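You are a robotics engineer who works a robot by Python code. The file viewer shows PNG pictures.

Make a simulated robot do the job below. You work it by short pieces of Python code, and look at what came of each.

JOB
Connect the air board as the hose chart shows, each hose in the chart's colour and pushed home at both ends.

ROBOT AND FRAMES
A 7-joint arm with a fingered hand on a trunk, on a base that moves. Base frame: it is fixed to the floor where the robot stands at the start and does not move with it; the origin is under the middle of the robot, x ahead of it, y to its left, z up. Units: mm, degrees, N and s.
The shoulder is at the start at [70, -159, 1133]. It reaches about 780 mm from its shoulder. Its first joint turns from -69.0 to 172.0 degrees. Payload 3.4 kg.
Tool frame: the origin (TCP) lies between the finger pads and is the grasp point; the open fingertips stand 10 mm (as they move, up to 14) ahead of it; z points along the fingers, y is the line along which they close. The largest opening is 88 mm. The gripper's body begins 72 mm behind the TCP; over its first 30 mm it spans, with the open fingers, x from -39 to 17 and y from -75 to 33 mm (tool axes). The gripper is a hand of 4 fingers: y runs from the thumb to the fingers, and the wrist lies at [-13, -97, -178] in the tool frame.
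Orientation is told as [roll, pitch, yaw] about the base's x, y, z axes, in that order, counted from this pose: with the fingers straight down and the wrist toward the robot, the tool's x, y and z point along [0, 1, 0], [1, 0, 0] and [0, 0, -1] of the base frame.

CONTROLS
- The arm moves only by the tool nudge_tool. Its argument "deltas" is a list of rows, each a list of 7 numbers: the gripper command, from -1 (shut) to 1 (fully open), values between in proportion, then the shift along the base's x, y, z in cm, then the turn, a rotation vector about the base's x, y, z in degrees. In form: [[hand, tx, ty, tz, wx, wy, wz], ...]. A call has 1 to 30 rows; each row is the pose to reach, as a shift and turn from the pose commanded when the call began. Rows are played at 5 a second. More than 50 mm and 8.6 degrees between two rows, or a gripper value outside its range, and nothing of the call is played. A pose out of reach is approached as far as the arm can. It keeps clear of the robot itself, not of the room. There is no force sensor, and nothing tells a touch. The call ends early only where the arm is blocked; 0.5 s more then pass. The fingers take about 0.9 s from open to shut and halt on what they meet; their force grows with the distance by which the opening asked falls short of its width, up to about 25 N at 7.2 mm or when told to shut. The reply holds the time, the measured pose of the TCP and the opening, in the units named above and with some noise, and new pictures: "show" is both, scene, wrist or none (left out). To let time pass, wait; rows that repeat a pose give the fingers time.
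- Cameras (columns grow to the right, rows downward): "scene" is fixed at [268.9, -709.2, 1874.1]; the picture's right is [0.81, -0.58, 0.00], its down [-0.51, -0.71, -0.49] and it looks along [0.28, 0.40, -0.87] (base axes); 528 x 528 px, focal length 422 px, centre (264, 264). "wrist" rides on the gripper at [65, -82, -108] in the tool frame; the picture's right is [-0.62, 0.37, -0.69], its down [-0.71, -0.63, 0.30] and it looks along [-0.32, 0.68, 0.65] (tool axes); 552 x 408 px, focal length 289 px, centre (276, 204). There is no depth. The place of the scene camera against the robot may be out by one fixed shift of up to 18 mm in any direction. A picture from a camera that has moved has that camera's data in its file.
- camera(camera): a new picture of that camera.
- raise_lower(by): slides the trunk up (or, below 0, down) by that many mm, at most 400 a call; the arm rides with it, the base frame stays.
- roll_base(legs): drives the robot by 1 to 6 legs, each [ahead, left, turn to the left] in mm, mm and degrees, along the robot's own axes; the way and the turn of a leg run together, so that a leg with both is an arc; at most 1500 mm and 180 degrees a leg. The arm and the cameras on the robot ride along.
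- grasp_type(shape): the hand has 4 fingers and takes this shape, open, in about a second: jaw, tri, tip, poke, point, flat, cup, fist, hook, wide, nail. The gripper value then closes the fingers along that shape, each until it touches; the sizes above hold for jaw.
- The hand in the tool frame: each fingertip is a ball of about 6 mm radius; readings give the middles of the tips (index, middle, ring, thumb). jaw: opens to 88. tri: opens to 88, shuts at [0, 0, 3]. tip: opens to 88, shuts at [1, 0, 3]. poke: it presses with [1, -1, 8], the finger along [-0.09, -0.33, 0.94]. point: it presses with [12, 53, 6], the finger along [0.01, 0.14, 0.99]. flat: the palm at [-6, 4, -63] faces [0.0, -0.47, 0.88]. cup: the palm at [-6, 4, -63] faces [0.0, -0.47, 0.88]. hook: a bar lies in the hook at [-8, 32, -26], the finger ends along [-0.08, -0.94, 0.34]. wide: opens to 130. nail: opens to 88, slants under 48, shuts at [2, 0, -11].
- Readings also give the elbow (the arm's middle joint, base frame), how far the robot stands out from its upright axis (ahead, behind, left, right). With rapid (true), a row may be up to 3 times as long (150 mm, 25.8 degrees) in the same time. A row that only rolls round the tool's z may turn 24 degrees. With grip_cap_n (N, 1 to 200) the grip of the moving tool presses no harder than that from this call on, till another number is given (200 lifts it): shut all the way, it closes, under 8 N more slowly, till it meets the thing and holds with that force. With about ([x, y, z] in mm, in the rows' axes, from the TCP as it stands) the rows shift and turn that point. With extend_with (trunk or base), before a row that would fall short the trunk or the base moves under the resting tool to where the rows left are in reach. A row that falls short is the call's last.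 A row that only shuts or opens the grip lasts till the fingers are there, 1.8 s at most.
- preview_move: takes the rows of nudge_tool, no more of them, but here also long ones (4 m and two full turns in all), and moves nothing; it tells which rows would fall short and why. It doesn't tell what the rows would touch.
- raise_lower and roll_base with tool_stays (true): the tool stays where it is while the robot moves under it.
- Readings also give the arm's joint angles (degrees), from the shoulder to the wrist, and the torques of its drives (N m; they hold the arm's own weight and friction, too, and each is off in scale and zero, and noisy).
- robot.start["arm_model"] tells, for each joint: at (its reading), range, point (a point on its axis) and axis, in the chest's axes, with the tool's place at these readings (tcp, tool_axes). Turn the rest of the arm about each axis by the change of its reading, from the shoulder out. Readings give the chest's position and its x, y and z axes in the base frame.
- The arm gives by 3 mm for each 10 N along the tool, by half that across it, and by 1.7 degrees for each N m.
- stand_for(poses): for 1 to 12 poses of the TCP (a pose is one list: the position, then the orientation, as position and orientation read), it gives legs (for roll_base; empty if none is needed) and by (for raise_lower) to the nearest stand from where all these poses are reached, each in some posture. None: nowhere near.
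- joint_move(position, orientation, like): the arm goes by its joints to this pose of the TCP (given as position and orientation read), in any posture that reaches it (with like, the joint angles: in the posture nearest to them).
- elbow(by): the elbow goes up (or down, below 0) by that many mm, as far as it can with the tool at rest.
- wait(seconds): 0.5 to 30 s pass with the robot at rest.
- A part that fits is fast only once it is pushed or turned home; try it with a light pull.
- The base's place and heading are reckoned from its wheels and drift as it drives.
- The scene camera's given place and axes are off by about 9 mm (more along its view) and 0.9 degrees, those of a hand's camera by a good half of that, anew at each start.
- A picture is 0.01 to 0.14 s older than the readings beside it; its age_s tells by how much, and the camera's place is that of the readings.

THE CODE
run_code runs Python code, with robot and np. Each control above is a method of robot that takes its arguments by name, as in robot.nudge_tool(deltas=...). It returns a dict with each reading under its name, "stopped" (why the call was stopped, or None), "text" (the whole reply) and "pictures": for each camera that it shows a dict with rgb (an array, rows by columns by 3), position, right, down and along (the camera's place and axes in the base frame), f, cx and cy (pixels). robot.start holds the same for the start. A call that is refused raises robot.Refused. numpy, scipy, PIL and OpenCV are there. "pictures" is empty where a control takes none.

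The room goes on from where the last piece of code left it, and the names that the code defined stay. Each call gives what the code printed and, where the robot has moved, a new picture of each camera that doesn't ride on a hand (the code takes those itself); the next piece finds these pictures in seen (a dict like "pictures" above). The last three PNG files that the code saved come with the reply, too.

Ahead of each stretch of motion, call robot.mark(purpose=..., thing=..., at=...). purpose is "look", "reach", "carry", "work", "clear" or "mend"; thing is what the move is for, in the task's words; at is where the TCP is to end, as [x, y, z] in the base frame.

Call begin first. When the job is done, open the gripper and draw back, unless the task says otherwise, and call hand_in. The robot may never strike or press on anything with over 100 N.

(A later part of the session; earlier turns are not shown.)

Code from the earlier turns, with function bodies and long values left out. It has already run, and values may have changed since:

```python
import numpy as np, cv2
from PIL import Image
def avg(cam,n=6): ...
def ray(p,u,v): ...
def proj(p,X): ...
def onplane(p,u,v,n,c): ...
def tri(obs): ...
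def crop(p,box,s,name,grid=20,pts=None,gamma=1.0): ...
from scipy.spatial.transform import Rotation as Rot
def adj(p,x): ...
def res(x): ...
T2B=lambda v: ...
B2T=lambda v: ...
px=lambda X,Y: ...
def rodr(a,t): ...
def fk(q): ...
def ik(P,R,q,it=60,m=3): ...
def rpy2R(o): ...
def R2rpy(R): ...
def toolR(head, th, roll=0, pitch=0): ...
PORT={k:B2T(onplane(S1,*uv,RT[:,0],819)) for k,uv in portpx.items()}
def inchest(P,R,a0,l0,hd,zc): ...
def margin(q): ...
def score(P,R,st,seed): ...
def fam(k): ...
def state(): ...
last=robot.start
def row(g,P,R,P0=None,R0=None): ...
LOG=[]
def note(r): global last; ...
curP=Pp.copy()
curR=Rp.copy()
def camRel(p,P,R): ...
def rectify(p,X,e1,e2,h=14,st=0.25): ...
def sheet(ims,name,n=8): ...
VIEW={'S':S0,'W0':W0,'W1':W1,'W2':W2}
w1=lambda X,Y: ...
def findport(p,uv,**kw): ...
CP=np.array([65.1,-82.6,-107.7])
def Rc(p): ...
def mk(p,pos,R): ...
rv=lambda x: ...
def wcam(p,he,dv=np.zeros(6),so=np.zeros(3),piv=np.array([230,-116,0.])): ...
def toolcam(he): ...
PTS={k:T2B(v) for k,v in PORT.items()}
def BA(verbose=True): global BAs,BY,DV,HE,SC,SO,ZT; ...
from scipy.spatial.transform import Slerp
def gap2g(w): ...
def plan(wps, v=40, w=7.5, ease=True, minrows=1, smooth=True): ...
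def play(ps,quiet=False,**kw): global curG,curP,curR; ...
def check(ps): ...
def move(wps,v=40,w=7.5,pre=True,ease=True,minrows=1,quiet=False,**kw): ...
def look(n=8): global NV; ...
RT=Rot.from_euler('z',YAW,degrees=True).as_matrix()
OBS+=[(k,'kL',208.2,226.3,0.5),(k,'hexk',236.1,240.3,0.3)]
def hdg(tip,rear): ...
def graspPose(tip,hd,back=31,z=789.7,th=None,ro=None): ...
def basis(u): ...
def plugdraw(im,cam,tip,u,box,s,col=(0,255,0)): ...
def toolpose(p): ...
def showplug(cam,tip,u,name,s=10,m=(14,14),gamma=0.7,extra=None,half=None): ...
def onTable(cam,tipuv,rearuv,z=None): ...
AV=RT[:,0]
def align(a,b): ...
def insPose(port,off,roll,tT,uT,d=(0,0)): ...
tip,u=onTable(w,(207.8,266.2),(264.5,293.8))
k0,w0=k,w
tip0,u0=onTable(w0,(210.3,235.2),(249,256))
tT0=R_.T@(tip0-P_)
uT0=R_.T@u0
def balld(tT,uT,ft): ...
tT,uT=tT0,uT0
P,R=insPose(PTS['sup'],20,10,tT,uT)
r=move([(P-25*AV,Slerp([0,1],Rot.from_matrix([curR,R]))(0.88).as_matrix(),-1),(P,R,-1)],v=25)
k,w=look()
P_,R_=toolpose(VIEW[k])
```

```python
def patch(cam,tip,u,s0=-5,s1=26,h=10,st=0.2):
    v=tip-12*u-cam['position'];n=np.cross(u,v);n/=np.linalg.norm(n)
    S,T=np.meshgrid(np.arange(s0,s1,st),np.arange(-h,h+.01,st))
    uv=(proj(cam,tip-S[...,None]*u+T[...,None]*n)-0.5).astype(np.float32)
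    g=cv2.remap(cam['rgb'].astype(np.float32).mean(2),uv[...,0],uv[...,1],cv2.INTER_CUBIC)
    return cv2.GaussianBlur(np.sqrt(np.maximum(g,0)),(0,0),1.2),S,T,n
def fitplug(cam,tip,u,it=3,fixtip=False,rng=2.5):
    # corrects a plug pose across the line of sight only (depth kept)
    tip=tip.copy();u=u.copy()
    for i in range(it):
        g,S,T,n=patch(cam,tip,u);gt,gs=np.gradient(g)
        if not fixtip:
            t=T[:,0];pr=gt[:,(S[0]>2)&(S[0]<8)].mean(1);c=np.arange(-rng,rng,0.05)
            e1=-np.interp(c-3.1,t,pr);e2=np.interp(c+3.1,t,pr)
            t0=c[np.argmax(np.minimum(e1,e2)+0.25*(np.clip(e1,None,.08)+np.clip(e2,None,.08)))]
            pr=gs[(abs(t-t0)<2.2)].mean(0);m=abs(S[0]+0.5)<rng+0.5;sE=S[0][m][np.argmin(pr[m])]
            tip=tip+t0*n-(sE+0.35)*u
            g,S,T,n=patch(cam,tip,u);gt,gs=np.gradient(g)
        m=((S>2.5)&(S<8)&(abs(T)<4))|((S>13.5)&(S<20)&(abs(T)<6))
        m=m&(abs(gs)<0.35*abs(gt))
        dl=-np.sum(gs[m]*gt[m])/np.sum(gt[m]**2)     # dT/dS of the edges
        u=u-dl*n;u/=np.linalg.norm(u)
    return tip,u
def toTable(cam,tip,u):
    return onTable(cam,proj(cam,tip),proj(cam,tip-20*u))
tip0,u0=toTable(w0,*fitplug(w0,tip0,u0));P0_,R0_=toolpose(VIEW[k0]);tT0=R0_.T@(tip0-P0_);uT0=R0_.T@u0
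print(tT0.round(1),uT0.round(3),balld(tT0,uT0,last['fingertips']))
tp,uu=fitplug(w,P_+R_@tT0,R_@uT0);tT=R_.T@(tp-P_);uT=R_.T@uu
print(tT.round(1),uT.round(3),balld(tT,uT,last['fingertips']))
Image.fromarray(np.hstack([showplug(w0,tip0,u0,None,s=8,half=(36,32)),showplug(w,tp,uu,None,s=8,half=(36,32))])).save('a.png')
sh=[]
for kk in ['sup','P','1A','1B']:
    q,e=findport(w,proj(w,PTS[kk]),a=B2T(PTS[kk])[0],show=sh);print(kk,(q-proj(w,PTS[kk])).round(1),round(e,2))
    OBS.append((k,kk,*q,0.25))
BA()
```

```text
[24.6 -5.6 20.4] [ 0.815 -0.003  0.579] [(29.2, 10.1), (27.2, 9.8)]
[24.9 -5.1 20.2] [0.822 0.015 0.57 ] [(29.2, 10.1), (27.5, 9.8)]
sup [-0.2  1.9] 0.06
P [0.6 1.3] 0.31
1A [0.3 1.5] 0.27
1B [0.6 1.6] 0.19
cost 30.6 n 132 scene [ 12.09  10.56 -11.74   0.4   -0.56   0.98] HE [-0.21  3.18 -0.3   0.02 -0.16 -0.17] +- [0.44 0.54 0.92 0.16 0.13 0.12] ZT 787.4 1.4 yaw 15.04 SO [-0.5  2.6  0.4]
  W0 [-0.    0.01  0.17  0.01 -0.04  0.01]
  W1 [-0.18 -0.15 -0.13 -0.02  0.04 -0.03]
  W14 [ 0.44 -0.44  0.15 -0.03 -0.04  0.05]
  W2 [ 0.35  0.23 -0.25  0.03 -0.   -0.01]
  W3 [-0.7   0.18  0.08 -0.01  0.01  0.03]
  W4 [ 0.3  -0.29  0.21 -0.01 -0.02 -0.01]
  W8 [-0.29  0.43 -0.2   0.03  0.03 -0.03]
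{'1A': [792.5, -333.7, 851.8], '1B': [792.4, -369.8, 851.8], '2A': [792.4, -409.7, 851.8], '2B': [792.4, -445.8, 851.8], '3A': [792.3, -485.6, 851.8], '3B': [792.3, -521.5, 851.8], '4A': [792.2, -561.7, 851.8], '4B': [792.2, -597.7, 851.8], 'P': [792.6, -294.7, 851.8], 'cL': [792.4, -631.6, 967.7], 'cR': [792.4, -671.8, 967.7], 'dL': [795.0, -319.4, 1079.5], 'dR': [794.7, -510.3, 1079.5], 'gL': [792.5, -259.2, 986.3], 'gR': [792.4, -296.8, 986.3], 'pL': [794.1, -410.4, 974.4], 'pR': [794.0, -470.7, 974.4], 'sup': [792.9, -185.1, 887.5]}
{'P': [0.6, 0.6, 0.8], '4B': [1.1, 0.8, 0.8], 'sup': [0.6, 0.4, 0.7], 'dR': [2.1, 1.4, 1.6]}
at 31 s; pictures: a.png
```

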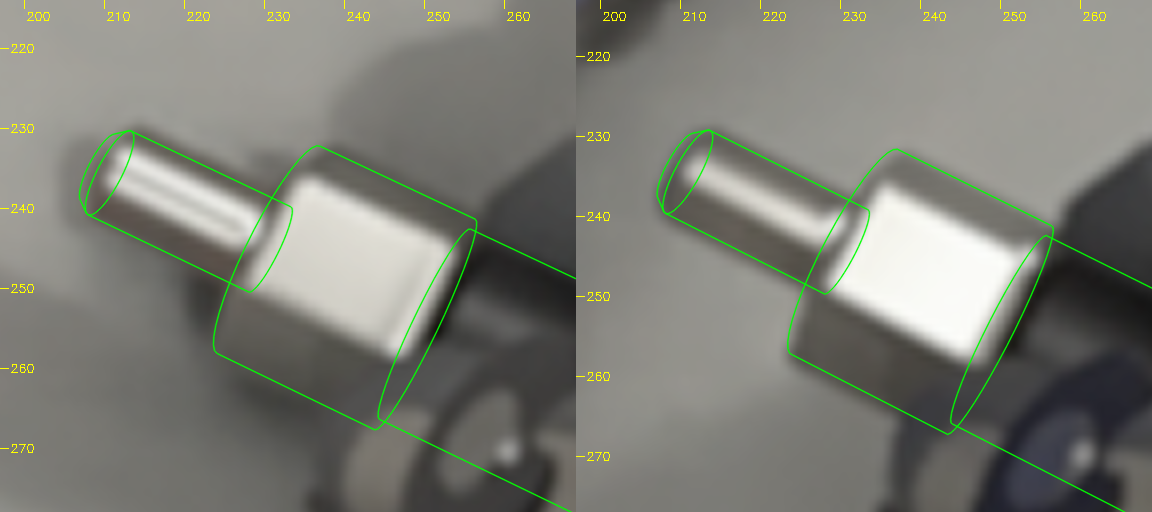

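```python
def truetool(k):
    p=VIEW[k];dv=DV.get(k,np.zeros(6));P_,R_=toolpose(p);R=rv(dv[3:])@R_
    return p['position']+dv[:3]-R@CP,R
def aim(Pa,Ra,port,off,tT,uT,d=(0,0),rot=True):
    # command that brings the tip to 'off' before the face, given the measured tool pose (Pa,Ra)
    A=align(Ra@uT,AV) if rot else np.eye(3)
    Pn=np.array(port)+T2B([-off,d[0],d[1]])-A@Ra@tT
    return curP+(Pn-Pa),A@curR
def force(r,t0):
    q=np.array(r['joint angles']);p,R,ax,pt=fk(q)
    Rch=np.array(r['chest axes']).T;tipc=p+R@tT
    J=np.cross(ax,tipc-pt)/1000;dt=np.array(r['joint torques'])-t0
    wt=1/np.array([1,1,.6,.6,.08,.08,.04])
    F=np.linalg.lstsq(J*wt[:,None],dt*wt,rcond=None)[0]
    return B2T(Rch@F)      # force that the hand exerts
Pa,Ra=truetool(k);t0=np.array(last['joint torques'])
Pin,Rin=aim(Pa,Ra,PTS['sup'],0,tT,uT);print(B2T(Pin-curP).round(1))
robot.mark(purpose='work',thing='push the black plug into SUPPLY OUT',at=[float(x) for x in Pin+12*AV])
r=play([(Pin-10*AV,Rin,-1),(Pin-4*AV,Rin,-1),(Pin,Rin,-1),(Pin+3*AV,Rin,-1)],grip_cap_n=22)
def report(port,name='a.png',s=8):
    global k,w
    k,w=look();P_,R_=toolpose(VIEW[k])
    print('cam-cmd',B2T(P_-curP).round(1),'F',force(last,t0).round(1),last['joint torques'][4:],'ft',last['fingertips'][0],last['fingertips'][3],'tip-port',B2T(P_+R_@tT-PTS[port]).round(1))
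    return showplug(w,P_+R_@tT,R_@uT,name,s=s,half=(48,40),extra=[proj(w,PTS[port])])
_=report('sup')
```

```text
[19.6  1.4  0.4]
t 32.6 tcp [ 764.9 -191.1  889.1] err [0.3 0.4 0.1] 0.1 gap 3.6 q [88, 23, 74, 92, 52, 96, 2]
cam-cmd [-0.8 -0.3  0.6] F [ 2.2  0.1 -0.3] [-0.75, 0.06, -0.04] ft [1.9, 5.3, 3.8] [3.6, -15.1, 2.9] tip-port [ 2.8 -0.6  0.7]
at 33 s; pictures: scene, a.png
```

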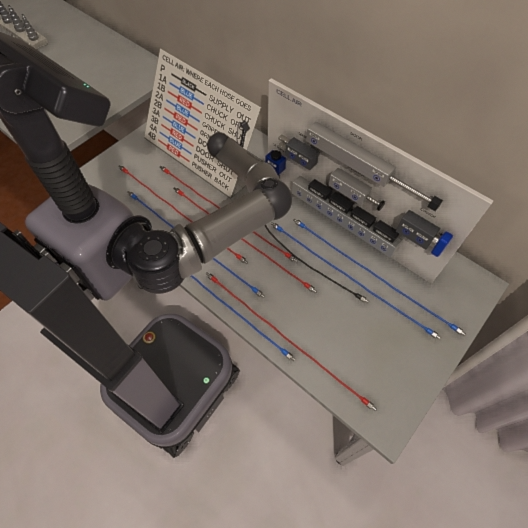

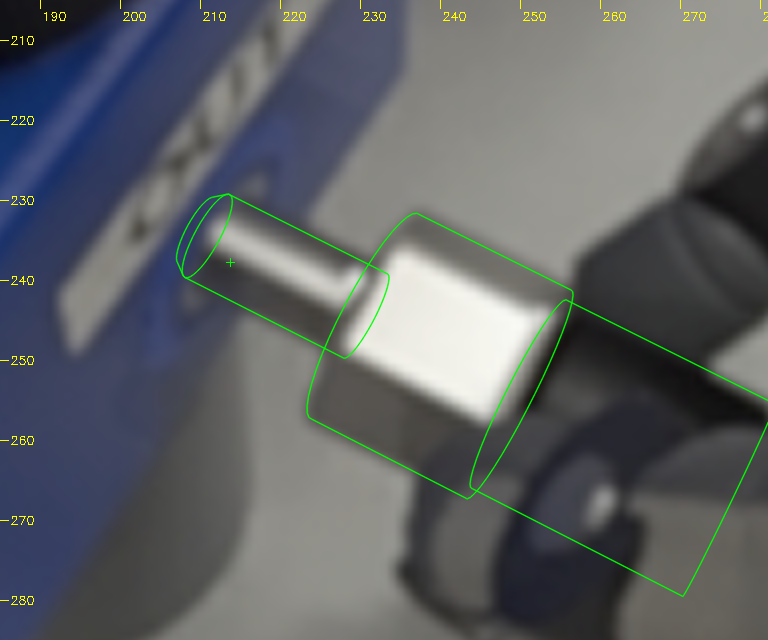

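```python
r=play([(Pin+5.5*AV,Rin,-1),(Pin+8*AV,Rin,-1)])
_=report('sup')
```

```text
t 33.6 tcp [ 768.4 -189.7  888.8] err [-1.2  1.7 -0.2] 0.1 gap 2.0 q [88, 23, 74, 91, 52, 95, 1]
cam-cmd [-3.1  2.   0.5] F [ 6.4 -0.3 -1.2] [-1.31, -0.08, 0.04] ft [2.0, 5.2, 4.0] [2.9, -14.1, 2.6] tip-port [5.5 1.8 0.6]
at 34 s; pictures: scene, a.png
```

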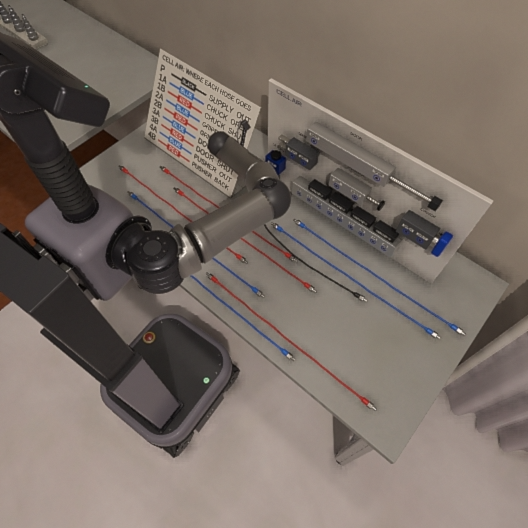

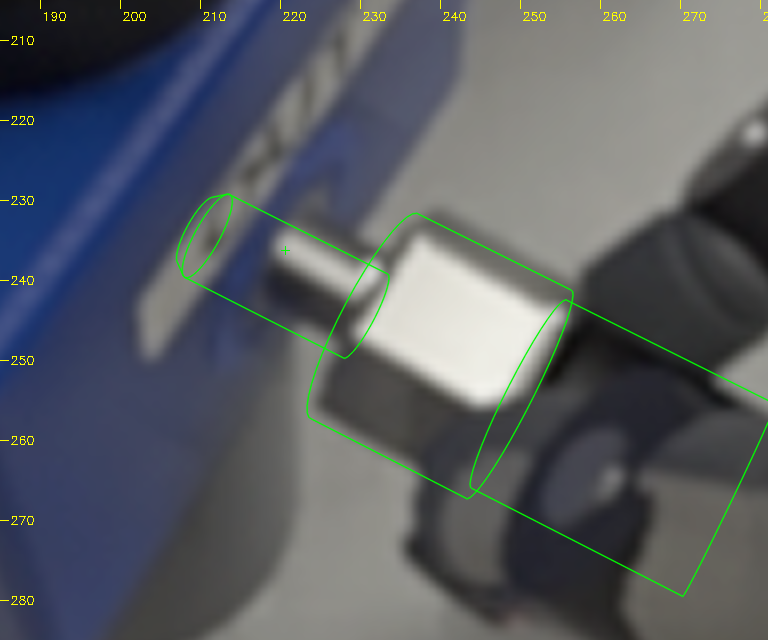

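```python
L=RT[:,1]
r=play([(Pin+11*AV-0.7*L,Rin,-1),(Pin+14*AV-1.2*L,Rin,-1),(Pin+17*AV-1.5*L,Rin,-1)])
_=report('sup')
```

```text
t 34.8 tcp [ 772.  -192.1  891.2] err [-6.6  0.8  2.2] 0.5 gap 1.9 q [88, 23, 74, 89, 53, 94, 0]
cam-cmd [-8.9  1.7  1. ] F [15.9 -0.4 -3.6] [-2.46, -0.64, 0.18] ft [1.0, 4.0, 3.4] [0.7, -14.2, 2.8] tip-port [8.7 0.  1. ]
at 35 s; pictures: scene, a.png
```

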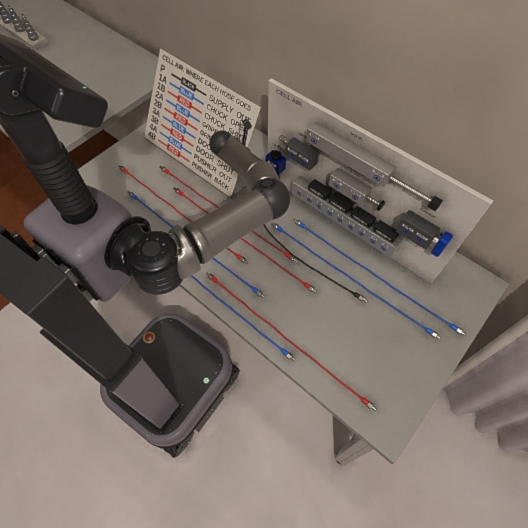

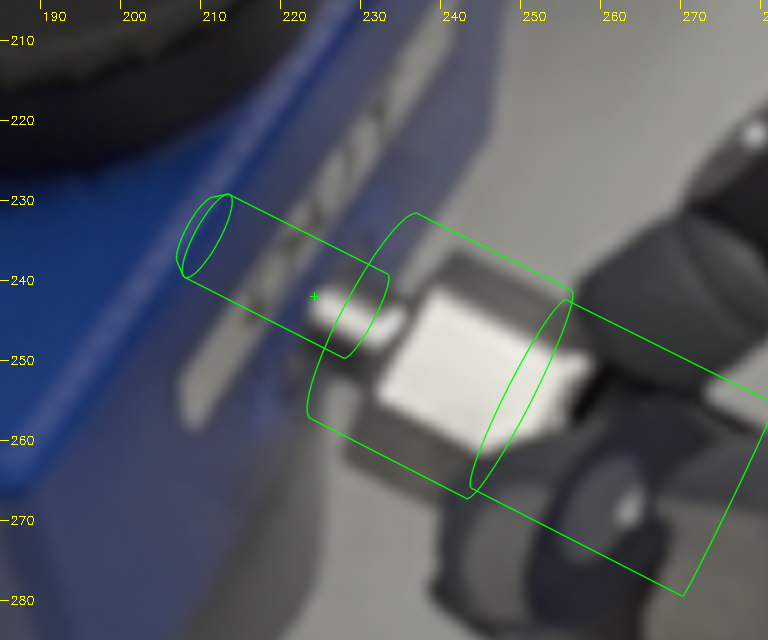

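```python
r=play([(Pin+19*AV-1.5*L,Rin,-1),(Pin+21*AV-1.5*L,Rin,-1)],grip_cap_n=200)
_=report('sup');print(last['joint torques'],t0)
def fkworld(r):
    p,R,ax,pt=fk(np.array(r['joint angles']));Rch=np.array(r['chest axes']).T
    return np.array(r['chest position'])+Rch@p,Rch@R
for rr in LOG[-6:]:
    p,R=fkworld(rr);print(B2T(p-rr['position']).round(1),B2T(Rot.from_matrix(rpy2R(rr['orientation'])@R.T).as_rotvec(degrees=True)).round(2),B2T(Rot.from_matrix(rpy2R(rr['orientation'])@curR.T).as_rotvec(degrees=True)).round(2),rr['chest position'],rr['joint torques'])
```

```text
t 36.1 tcp [ 778.6 -192.7  894.8] err [-4.   0.3  5.8] 0.3 gap 0.0 q [88, 22, 74, 88, 53, 94, -1]
cam-cmd [-4.6 -0.7  5.1] F [10.2  1.2 -7.7] [-0.81, -0.93, -0.04] ft [2.5, 2.8, 3.3] [2.4, -13.8, 2.5] tip-port [17.1 -2.6  5.4]
[11.13, 0.84, 3.79, -1.81, -0.81, -0.93, -0.04] [12.81 -0.1   5.02 -0.11 -0.44  0.18 -0.05]
[0.1 1.3 0.7] [-0.04 -0.03 -0.08] [ -9.69 -10.74  89.7 ] [229.9, -115.6, 1139.2] [10.51, 0.37, 4.14, 0.84, -0.23, -0.02, -0.07]
[-0.2  1.7  2. ] [ 0.11 -0.    0.06] [-0.06 -1.54  2.08] [229.3, -114.6, 1145.6] [12.81, -0.1, 5.02, -0.11, -0.44, 0.18, -0.05]
[-0.4  1.6  1.8] [-0.04  0.12 -0.02] [-0.02  0.14 -0.03] [229.1, -114.6, 1145.6] [14.01, -0.02, 5.15, -0.96, -0.75, 0.06, -0.04]
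[-0.5  2.3  0.1] [-0.02  0.03 -0.16] [ 0.08  0.04 -0.05] [228.2, -114.9, 1142.9] [13.79, 0.53, 5.01, -1.81, -1.31, -0.08, 0.04]
[-0.6  0.8 -0.2] [ 0.12 -0.04  0.18] [0.18 0.14 0.47] [225.9, -117.0, 1144.0] [15.99, 2.97, 5.3, -4.28, -2.46, -0.64, 0.18]
[-0.5  3.5  1.1] [ 0.1   0.02 -0.07] [ 0.29 -0.15  0.12] [226.0, -114.8, 1145.3] [11.13, 0.84, 3.79, -1.81, -0.81, -0.93, -0.04]
at 36 s; pictures: scene, a.png
```

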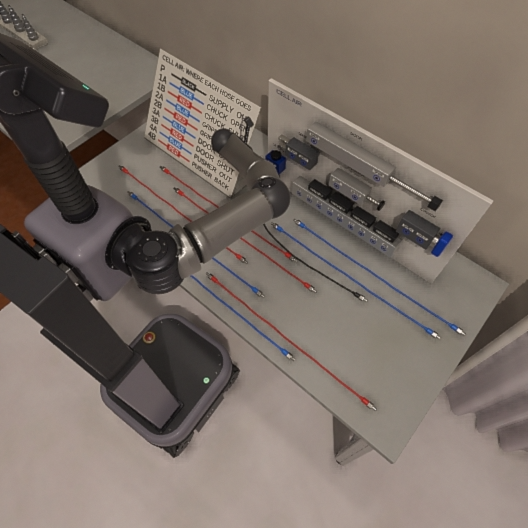

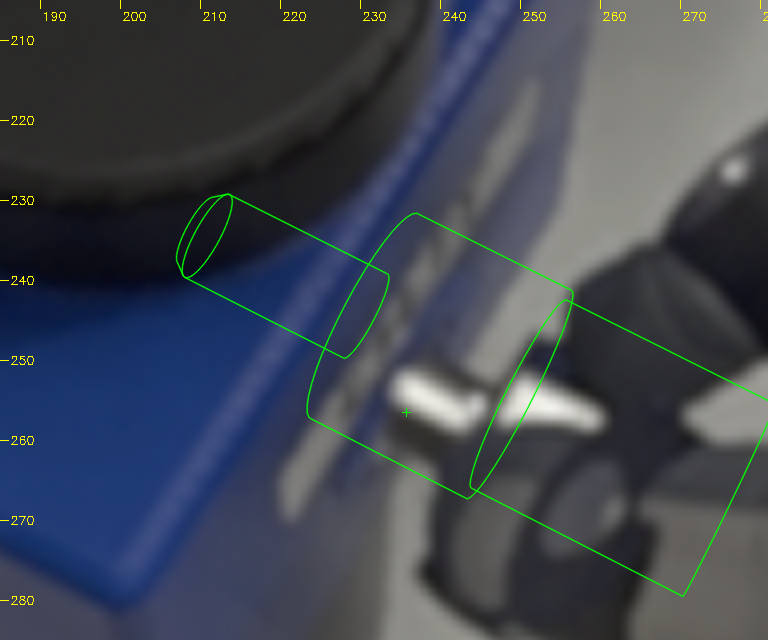

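```python
robot.mark(purpose='mend',thing='black plug in SUPPLY OUT: grip anew for a pull test',at=[float(x) for x in Pin+4*AV])
r=play([(Pin+17*AV-1.5*L+[0,0,3],Rin,-1),(Pin+15*AV-1*L+[0,0,3],Rin,-0.35),(Pin+9*AV+[0,0,2],Rin,-0.35),(Pin+4*AV,Rin,-0.35)])
_=report('sup')
im=crop(w,(180,205,300,295),9,'b.png',grid=10,gamma=0.7)
```

```text
t 37.5 tcp [ 766.4 -191.6  889.5] err [ 0.7 -0.1  0.5] 0.2 gap 33.5 q [88, 23, 74, 92, 53, 96, 1]
cam-cmd [-0.7  0.5 -0.7] F [ 0.3 -0.5 -0.8] [-0.36, 0.24, -0.05] ft [-0.2, 23.4, 3.0] [0.8, -24.4, 2.6] tip-port [ 4.   0.  -0.5]
at 38 s; pictures: scene, a.png, b.png
```

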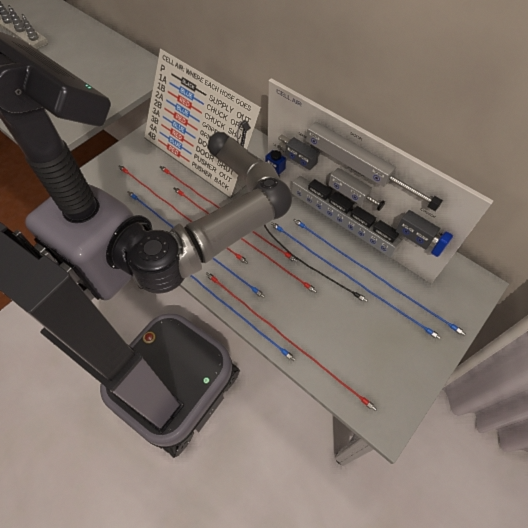

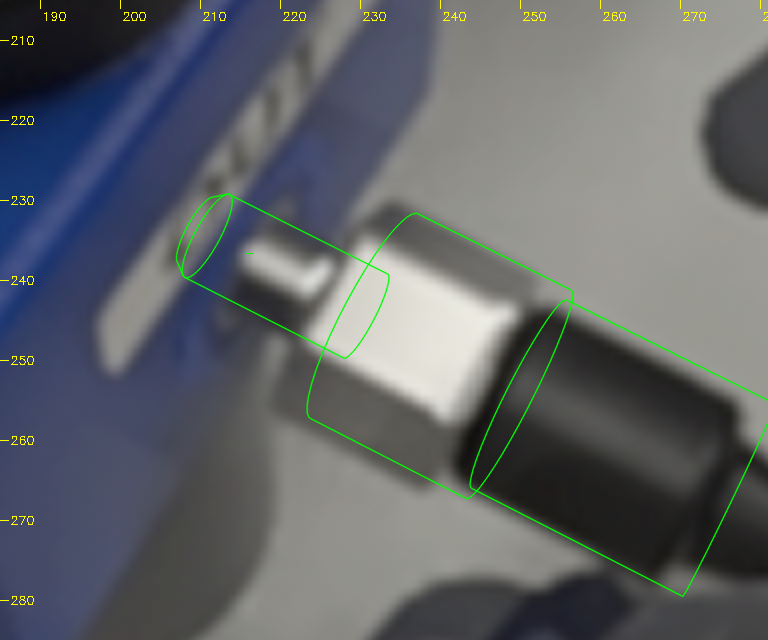

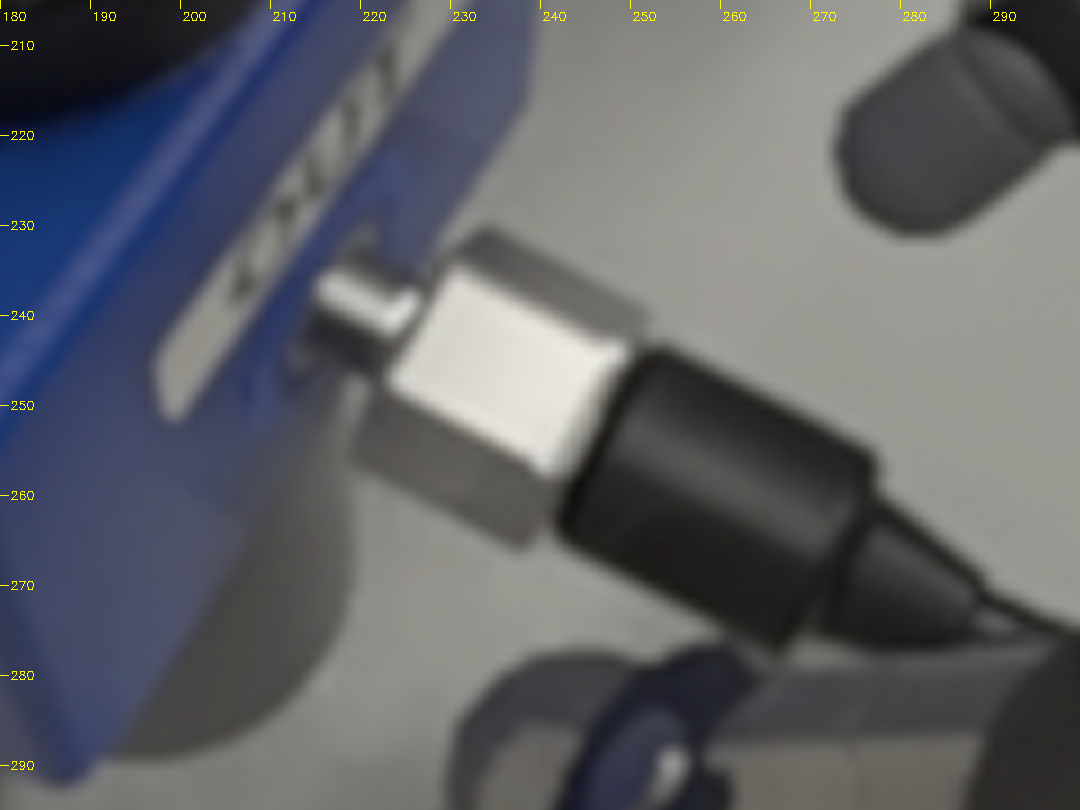

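```python
w_free=w;k_free=k
Pg=curP+curR@np.array([0,-4.5,0])+[0,0,-0.5]
robot.mark(purpose='work',thing='light pull on the black plug in SUPPLY OUT',at=[float(x) for x in Pg-5*AV])
r=play([(Pg,Rin,-0.35),(Pg,Rin,-1)]);t0=np.array(r['joint torques'])
tT=tT+[0,4.5,0]
i1=report('sup',None,s=6)
r=play([(Pg-2.5*AV,Rin,-1),(Pg-5*AV,Rin,-1)])
i2=report('sup',None,s=6)
Image.fromarray(np.hstack([i1,i2])).save('a.png')
```

```text
t 39.5 tcp [ 765.7 -186.1  888.2] err [ 0.1  0.9 -1.1] 0.3 gap 7.9 q [88, 22, 74, 91, 53, 96, 2]
cam-cmd [-2.3 -0.1 -1.7] F [0. 0. 0.] [-0.41, 0.18, -0.08] ft [0.7, 9.1, 2.7] [-0.3, -9.9, 1.7] tip-port [ 2.4 -0.6 -2.2]
t 40.4 tcp [ 764.7 -187.7  889. ] err [ 4.2 -0.7 -0.3] 0.3 gap 7.9 q [88, 22, 74, 92, 53, 96, 2]
cam-cmd [ 2.1  0.9 -1.1] F [-6.7 -0.2  0.5] [0.64, 0.5, -0.15] ft [0.7, 9.1, 2.7] [1.3, -10.3, 1.3] tip-port [ 1.8  0.4 -1.4]
at 40 s; pictures: scene, a.png
```

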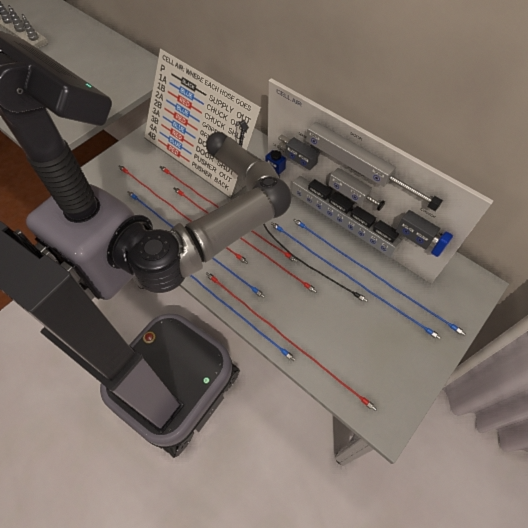

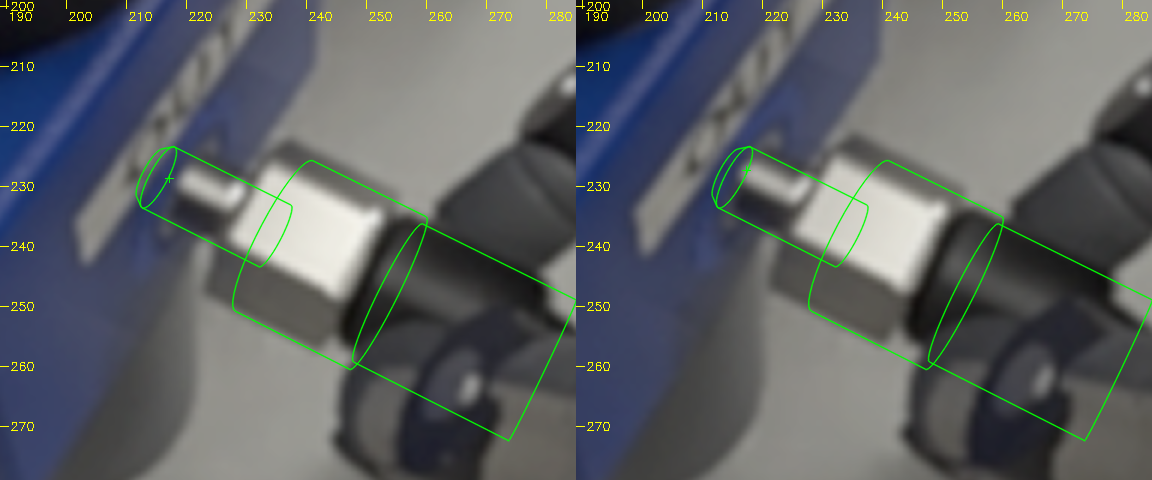

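```python
r=play([(Pg-7*AV,Rin,-1),(Pg-9*AV,Rin,-1)])
i3=report('sup',None,s=6)
Image.fromarray(np.hstack([i1,i3])).save('a.png')
```

```text
t 41.3 tcp [ 756.1 -186.5  888.8] err [-0.4  0.5 -0.5] 0.2 gap 6.6 q [88, 23, 74, 93, 53, 97, 3]
cam-cmd [-2.  -0.7 -1.9] F [-0.2 -0.4  0.2] [-0.38, 0.27, -0.05] ft [0.8, 10.1, 2.9] [-0.7, -10.2, 2.3] tip-port [-6.3 -1.1 -2.4]
at 41 s; pictures: scene, a.png
```

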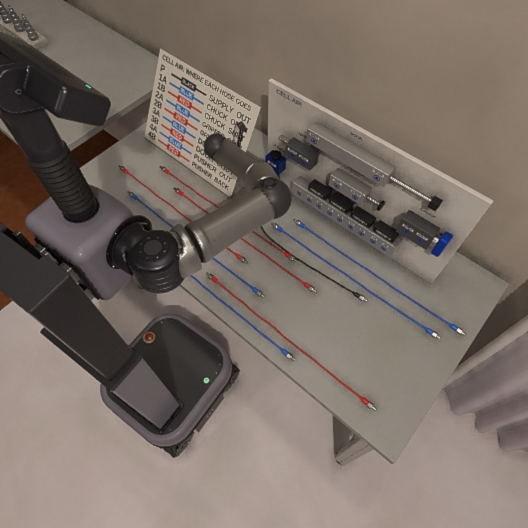

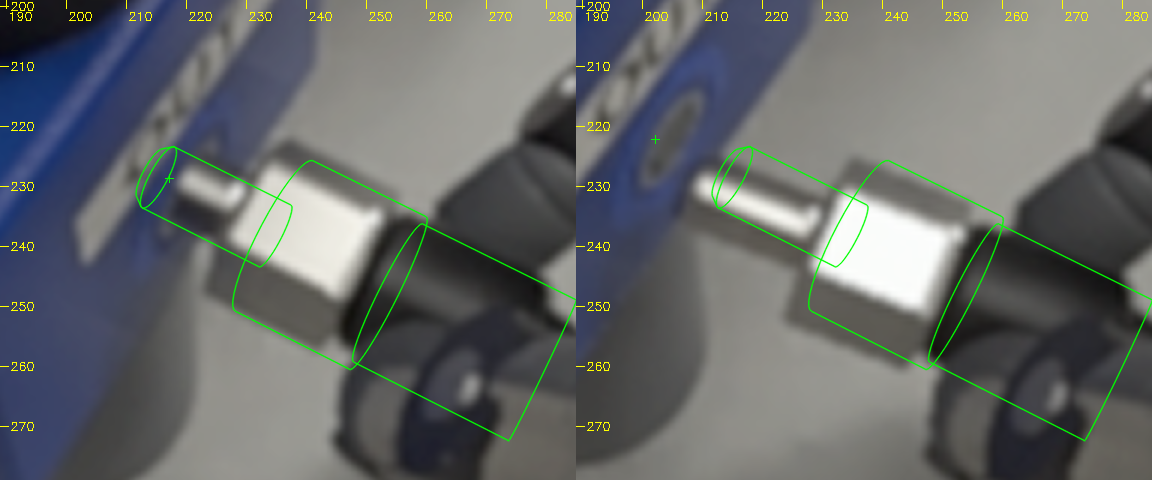

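```python
def addports(k,w,names,sig=0.25,rmax=9.5,emax=0.35):
    for kk in names:
        p0=proj(w,PTS[kk])
        if not(8<p0[0]<544 and 8<p0[1]<400): continue
        q,e=findport(w,p0,a=B2T(PTS[kk])[0],rmax=rmax);ok=e<emax and np.linalg.norm(q-p0)<5
        print(kk,(q-p0).round(1),round(e,2),'' if ok else 'skip',end='; ')
        if ok: OBS.append((k,kk,*q,sig))
    print()
addports(k,w,['P','1A','1B']);OBS.append((k,'sup',*findport(w,(202,222),a=793,rmax=5.5)[0],0.3));print(OBS[-1])
BA(False);print(DV[k].round(2),HE.round(2),B2T(PTS['sup']).round(1))
w=wcam(VIEW[k],HE,DV[k]);Pa,Ra=truetool(k)
A,u_=onTable(w,(208.5,231),(249,248),z=PTS['sup'][2]-1.0)
tp,uu=fitplug(w,A,u_);tp,uu=onTable(w,proj(w,tp),proj(w,tp-20*uu),z=PTS['sup'][2]-1.0)
tT=Ra.T@(tp-Pa);uT=Ra.T@uu;print(tT.round(1),uT.round(3),balld(tT,uT,last['fingertips']),B2T(tp-PTS['sup']).round(1),B2T(uu).round(3))
print([B2T(Pa+Ra@np.array(last['fingertips'][i])-PTS['sup']).round(1) for i in (0,3)],B2T(Pa-curP).round(1))
showplug(w,tp,uu,'a.png',s=10,extra=[proj(w,PTS['sup'])])
Sa=avg('scene',10);crop(Sa,(240,140,310,240),9,'b.png',gamma=0.7,grid=10,pts=proj(SC,[tp,PTS['sup']]))
```

```text
P [-0.1  4.3] 0.61 skip; 1A [1.8 0.2] 0.22 ; 1B [0.4 3. ] 0.56 skip; 
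('W22', 'sup', np.float64(205.0790858208853), np.float64(222.2531282593014), 0.3)
[ 0.66  0.53 -0.02  0.03 -0.03  0.03] [-0.19  3.17 -0.57  0.02 -0.18 -0.17] [ 792.4 -185.2  887.8]
[27.4 -4.5 20.6] [ 0.811 -0.083  0.58 ] [(33.0, 11.9), (32.9, 8.6)] [-2.8  2.9 -1. ] [0.995 0.097 0.   ]
[array([-34.6, -11.7,  -4.1]), array([-36.4,   8.3,  -0.9])] [-1.1 -0.3 -1.9]
at 41 s; pictures: a.png, b.png
```

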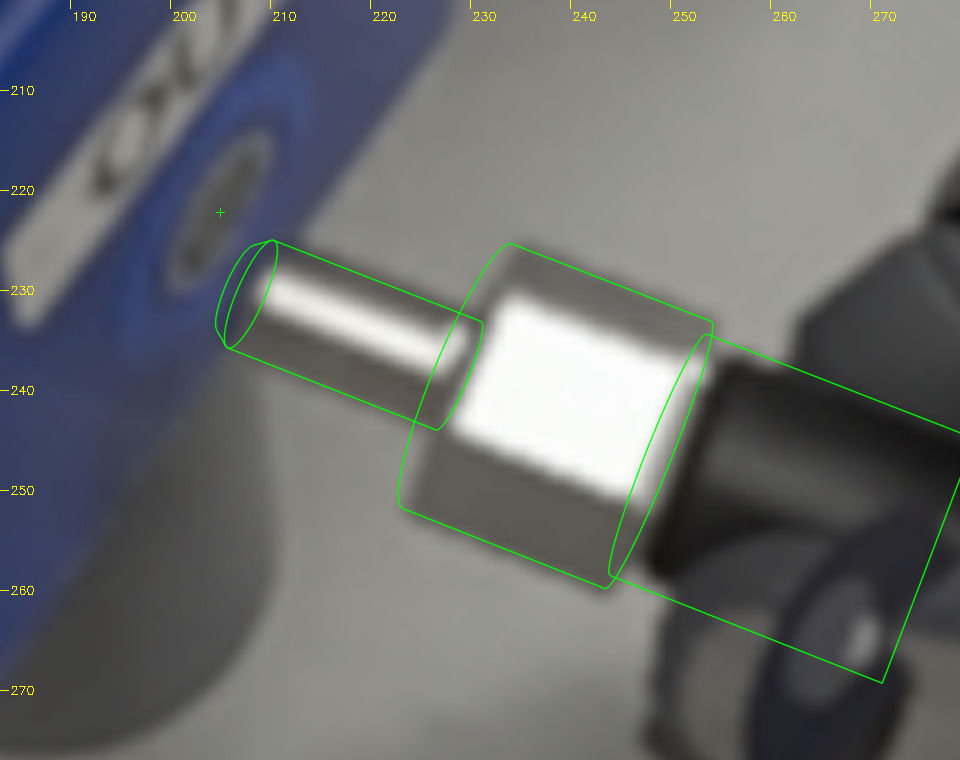

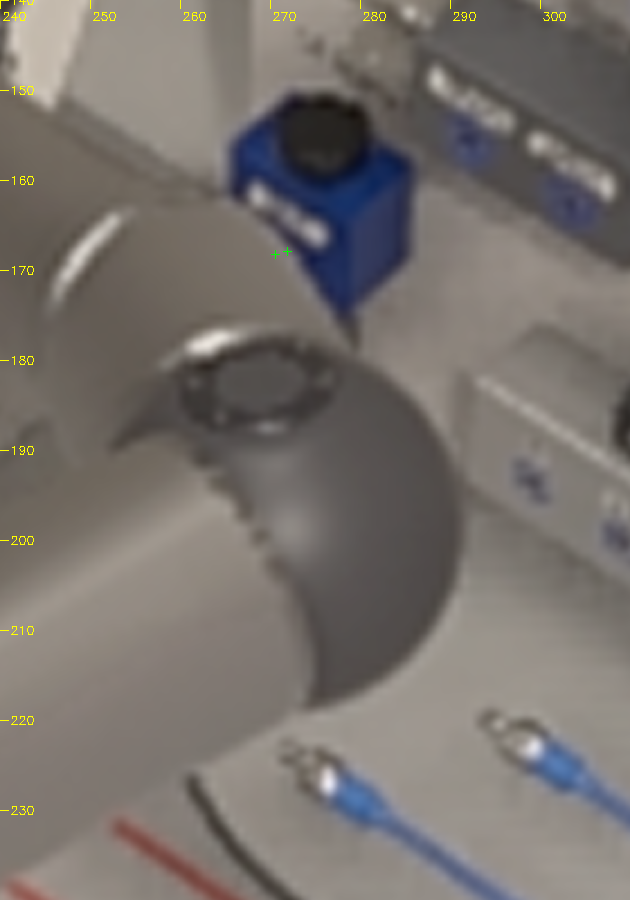

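```python
tp=onplane(w,*proj(w,tp),[0,0,1],PTS['sup'][2]+0.4);rear=onplane(w,*proj(w,Pa+Ra@(tT-33*uT)),[0,0,1],PTS['sup'][2]-1.3);uu=(tp-rear)/np.linalg.norm(tp-rear)
tT=Ra.T@(tp-Pa);uT=Ra.T@uu;print(B2T(tp-PTS['sup']).round(1),B2T(uu).round(3))
Pin,Rin=aim(Pa,Ra,PTS['sup'],0,tT,uT)
robot.mark(purpose='work',thing='push the black plug into SUPPLY OUT again',at=[float(x) for x in Pin+12*AV])
r=move([(Pin-3*AV,Rin,-1)],w=4.5,pre=False);t0=np.array(r['joint torques'])
_=report('sup',s=10)
```

```text
[-3.2  3.5  0.4] [0.991 0.119 0.052]
t 42.4 tcp [ 756.4 -187.5  889.6] err [ 0.  -1.1 -1.1] 0.2 gap 6.9 q [88, 20, 76, 87, 58, 100, 4]
cam-cmd [-0.6 -0.3 -1.4] F [0. 0. 0.] [-0.39, 0.28, 0.0] ft [0.8, 10.1, 2.9] [0.1, -9.8, 2.1] tip-port [-2.5  0.1  0.7]
at 42 s; pictures: scene, a.png
```

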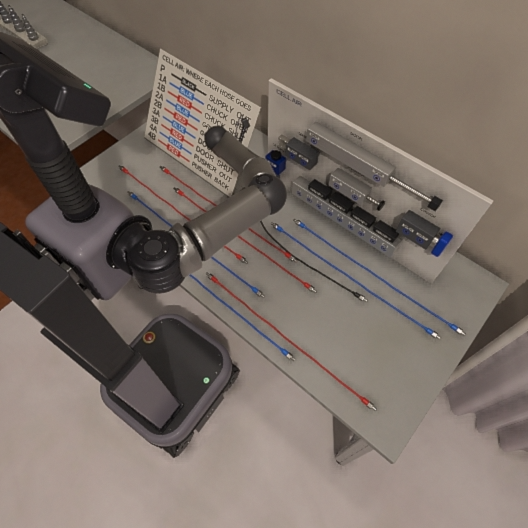

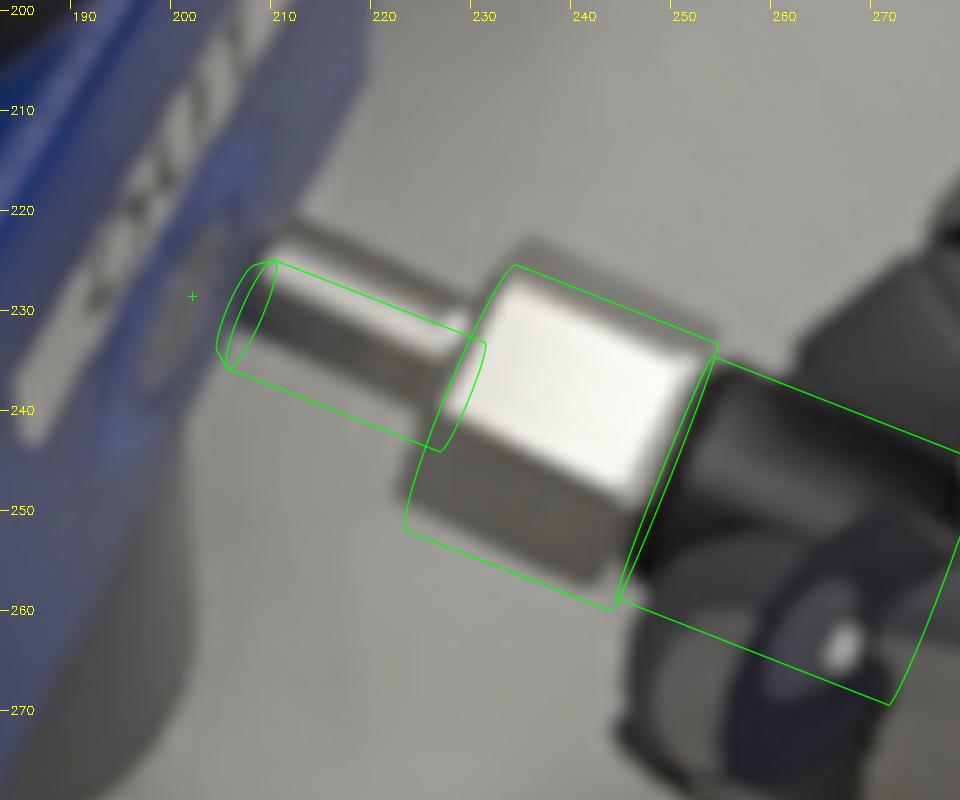

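```python
def refit(k,w,guess=None,port=None):
    # new in-hand pose, taking the change as a turn about the vertical (heights in the hand kept)
    global tT,uT
    Pa,Ra=truetool(k);w=wcam(VIEW[k],HE,DV.get(k,np.zeros(6)));t_=Pa+Ra@tT;u_=Ra@uT;r_=t_-20*u_
    a=t_ if guess is None else onplane(w,*guess,[0,0,1],t_[2])
    g_=t_-30*u_;u1=(a-g_)/np.linalg.norm(a-g_)
    tp,uu=fitplug(w,a,u1)
    tp2=onplane(w,*proj(w,tp),[0,0,1],t_[2]);r2=onplane(w,*proj(w,tp-20*uu),[0,0,1],r_[2]);uu=(tp2-r2)/np.linalg.norm(tp2-r2)
    print('refit moved',B2T(tp2-t_).round(1),'dir',B2T(uu).round(3))
    tT=Ra.T@(tp2-Pa);uT=Ra.T@uu
    return Pa,Ra
OBS.append((k,'sup',*findport(w,(201.5,229.5),a=793,rmax=5.0)[0],0.3));print(OBS[-1]);BA(False)
Pa,Ra=refit(k,w,(208.5,226.5));w=wcam(VIEW[k],HE,DV[k])
i1=showplug(w,Pa+Ra@tT,Ra@uT,None,s=6,extra=[proj(w,PTS['sup'])],half=(48,40))
Pin,Rin=aim(Pa,Ra,PTS['sup'],0,tT,uT);print(B2T(Pin-curP).round(1))
r=play([(Pin-2.5*AV,Rin,-1),(Pin-1*AV,Rin,-1),(Pin+2*AV,Rin,-1),(Pin+5*AV,Rin,-1)])
i2=report('sup',None,s=6)
Image.fromarray(np.hstack([i1,i2])).save('a.png')
```

```text
('W23', 'sup', np.float64(200.7962022094232), np.float64(231.30913580229236), 0.3)
refit moved [ 0.5 -2.8  0. ] dir [ 0.997 -0.076  0.004]
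[ 2.1  1.5 -1.2]
t 43.7 tcp [ 762.6 -184.8  887.6] err [-0.9  0.2 -1.9] 0.2 gap 6.8 q [88, 20, 75, 88, 57, 97, 0]
cam-cmd [-1.7 -0.4 -0.6] F [ 4.2  0.4 -0.8] [-1.0, -0.05, 0.01] ft [0.8, 10.1, 2.9] [0.1, -9.8, 2.1] tip-port [3.9 0.9 0.2]
at 44 s; pictures: scene, a.png
```

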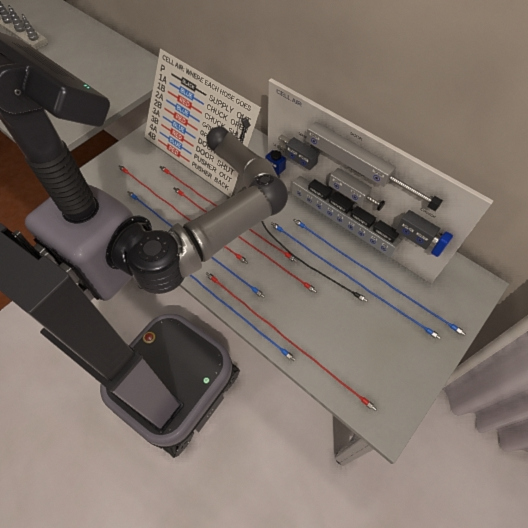

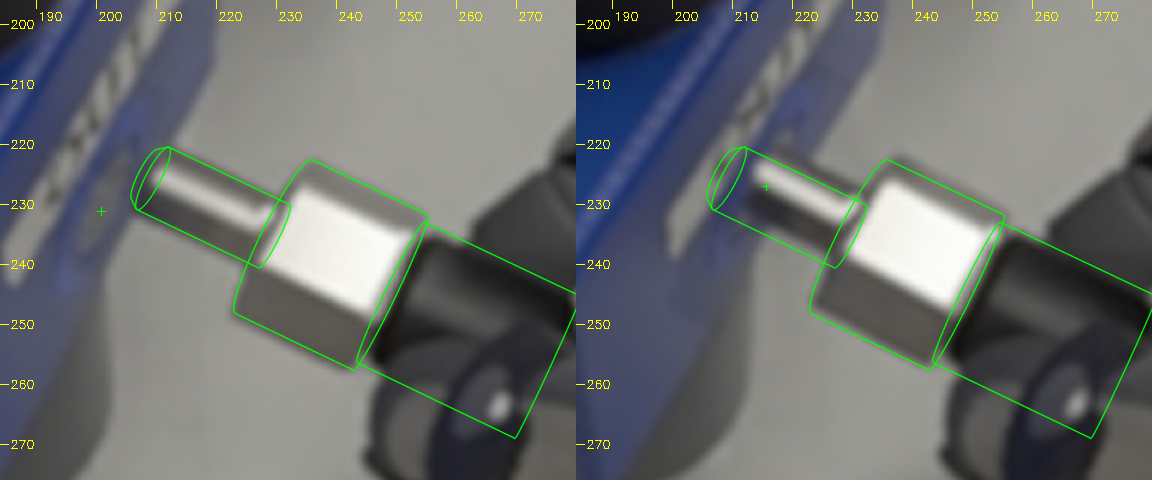

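```python
ims=[]
for d in (8,11,14):
    r=play([(Pin+d*AV,Rin,-1)],quiet=True)
    report('sup',None);ims.append(crop(w,(195,210,275,270),5,None,grid=10,gamma=0.7))
Image.fromarray(np.hstack(ims)).save('a.png')
```

```text
cam-cmd [-2.1  0.9 -0.8] F [ 4.8  0.9 -0.6] [-1.11, -0.19, 0.01] ft [0.8, 10.1, 2.9] [-0.2, -8.6, 2.6] tip-port [6.6 2.2 0. ]
cam-cmd [-4.2  1.  -0.4] F [ 9.8  1.6 -1.5] [-1.81, -0.66, 0.05] ft [0.8, 10.1, 2.9] [-0.2, -8.6, 2.6] tip-port [7.4 2.3 0.3]
cam-cmd [-6.6 -0.6  0.2] F [13.3  2.  -1.7] [-2.34, -0.97, 0.1] ft [0.8, 10.1, 2.9] [-0.9, -9.0, 2.0] tip-port [8.  0.7 0.9]
at 45 s; pictures: scene, a.png
```

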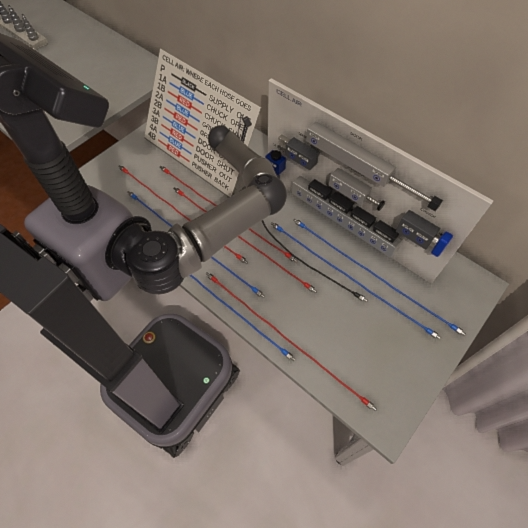

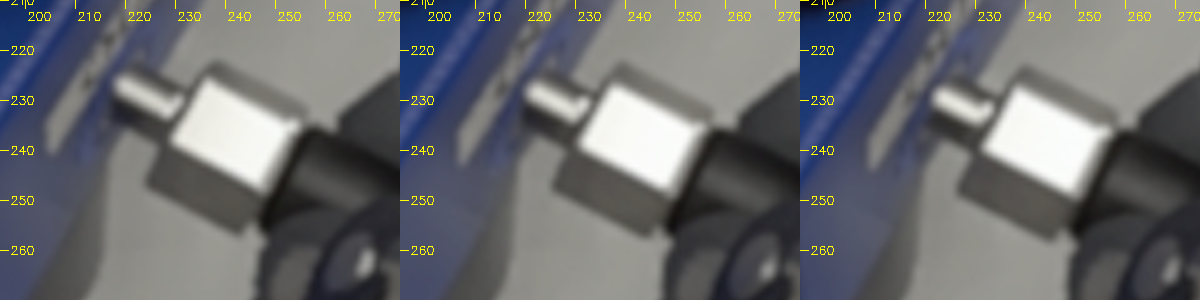

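```python
Z=np.array([0,0,1.])
ps=[(Pin+14*AV+1.3*(np.cos(a)*L+np.sin(a)*Z),Rin,-1) for a in np.radians([180,225,270,315,0,45,90,135])]+[(Pin+14*AV-0.5*L,Rin,-1)]
r=play(ps)
report('sup',None);ims.append(crop(w,(195,210,275,270),5,None,grid=10,gamma=0.7))
Image.fromarray(np.hstack(ims[-2:])).save('a.png')
```

```text
t 47.4 tcp [ 768.6 -185.5  890. ] err [-3.9 -0.   0.5] 0.3 gap 6.8 q [88, 20, 75, 86, 57, 97, -1]
cam-cmd [-5.3  0.3 -0.1] F [12.5  1.1 -1.8] [-2.21, -0.77, 0.16] ft [0.8, 10.1, 2.9] [0.5, -9.0, 1.8] tip-port [9.3 1.1 0.7]
at 48 s; pictures: scene, a.png
```

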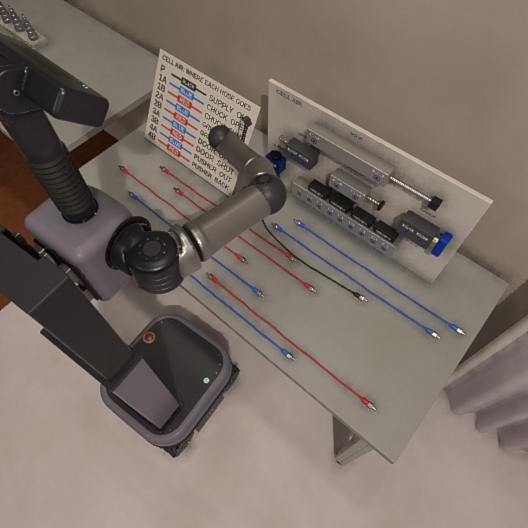

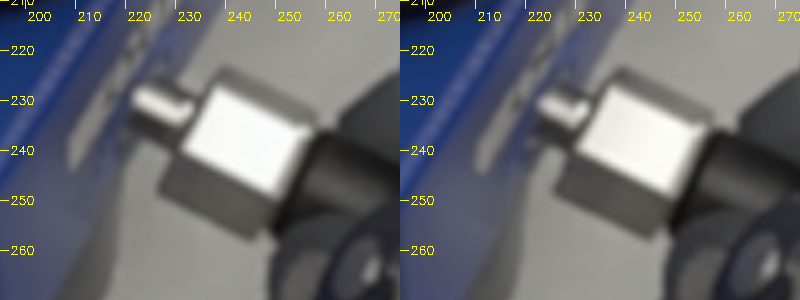

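```python
ps=[(Pin+min(17,15+i*0.7)*AV+1.0*(np.cos(a)*L+np.sin(a)*Z)-0.3*L,Rin,-1) for i,a in enumerate(np.radians([180,270,0,90,180,270,0,90]))]+[(Pin+17*AV-0.5*L,Rin,-1)]
r=play(ps)
report('sup',None);ims.append(crop(w,(195,210,275,270),5,None,grid=10,gamma=0.7))
Image.fromarray(np.hstack(ims[-2:])).save('a.png')
```

```text
t 49.6 tcp [ 770.1 -184.5  890.4] err [-5.3  1.   0.9] 0.3 gap 6.8 q [86, 20, 77, 84, 55, 97, -2]
cam-cmd [-4.6  1.4  1.2] F [11.9  0.6 -1.8] [-2.1, -0.66, 0.16] ft [0.8, 10.1, 2.9] [0.9, -9.3, 1.5] tip-port [13.   2.3  1.8]
at 50 s; pictures: scene, a.png
```

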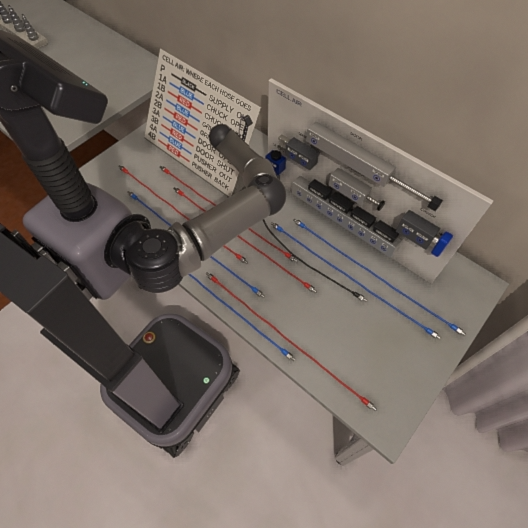

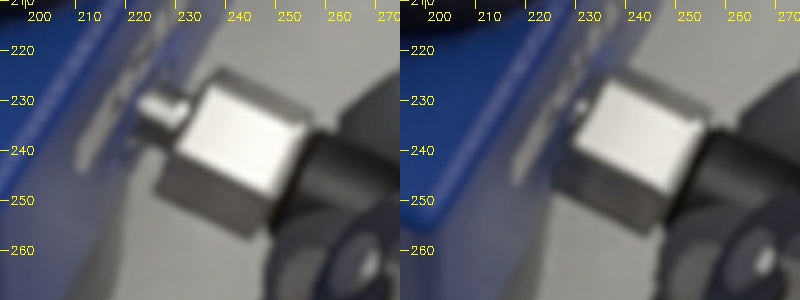

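```python
ps=[(Pin+d*AV+0.7*(np.cos(a)*L+np.sin(a)*Z)-0.5*L-0.3*Z,Rin,-1) for d,a in zip((18,19,20,20.5),np.radians([180,270,0,90]))]+[(Pin+20.5*AV-0.6*L-0.3*Z,Rin,-1)]
r=play(ps)
report('sup',None);ims.append(crop(w,(195,210,275,270),5,None,grid=10,gamma=0.7))
Image.fromarray(np.hstack(ims[-2:])).save('a.png')
```

```text
t 50.9 tcp [ 772.3 -186.1  889.8] err [-6.7 -0.5  0.6] 0.3 gap 6.8 q [86, 20, 77, 84, 55, 97, -2]
cam-cmd [-6.2  0.2  0.9] F [15.8  0.6 -1.8] [-2.75, -0.92, 0.25] ft [0.8, 10.1, 2.9] [-0.1, -9.9, 1.8] tip-port [14.9  0.9  1.3]
at 51 s; pictures: scene, a.png
```

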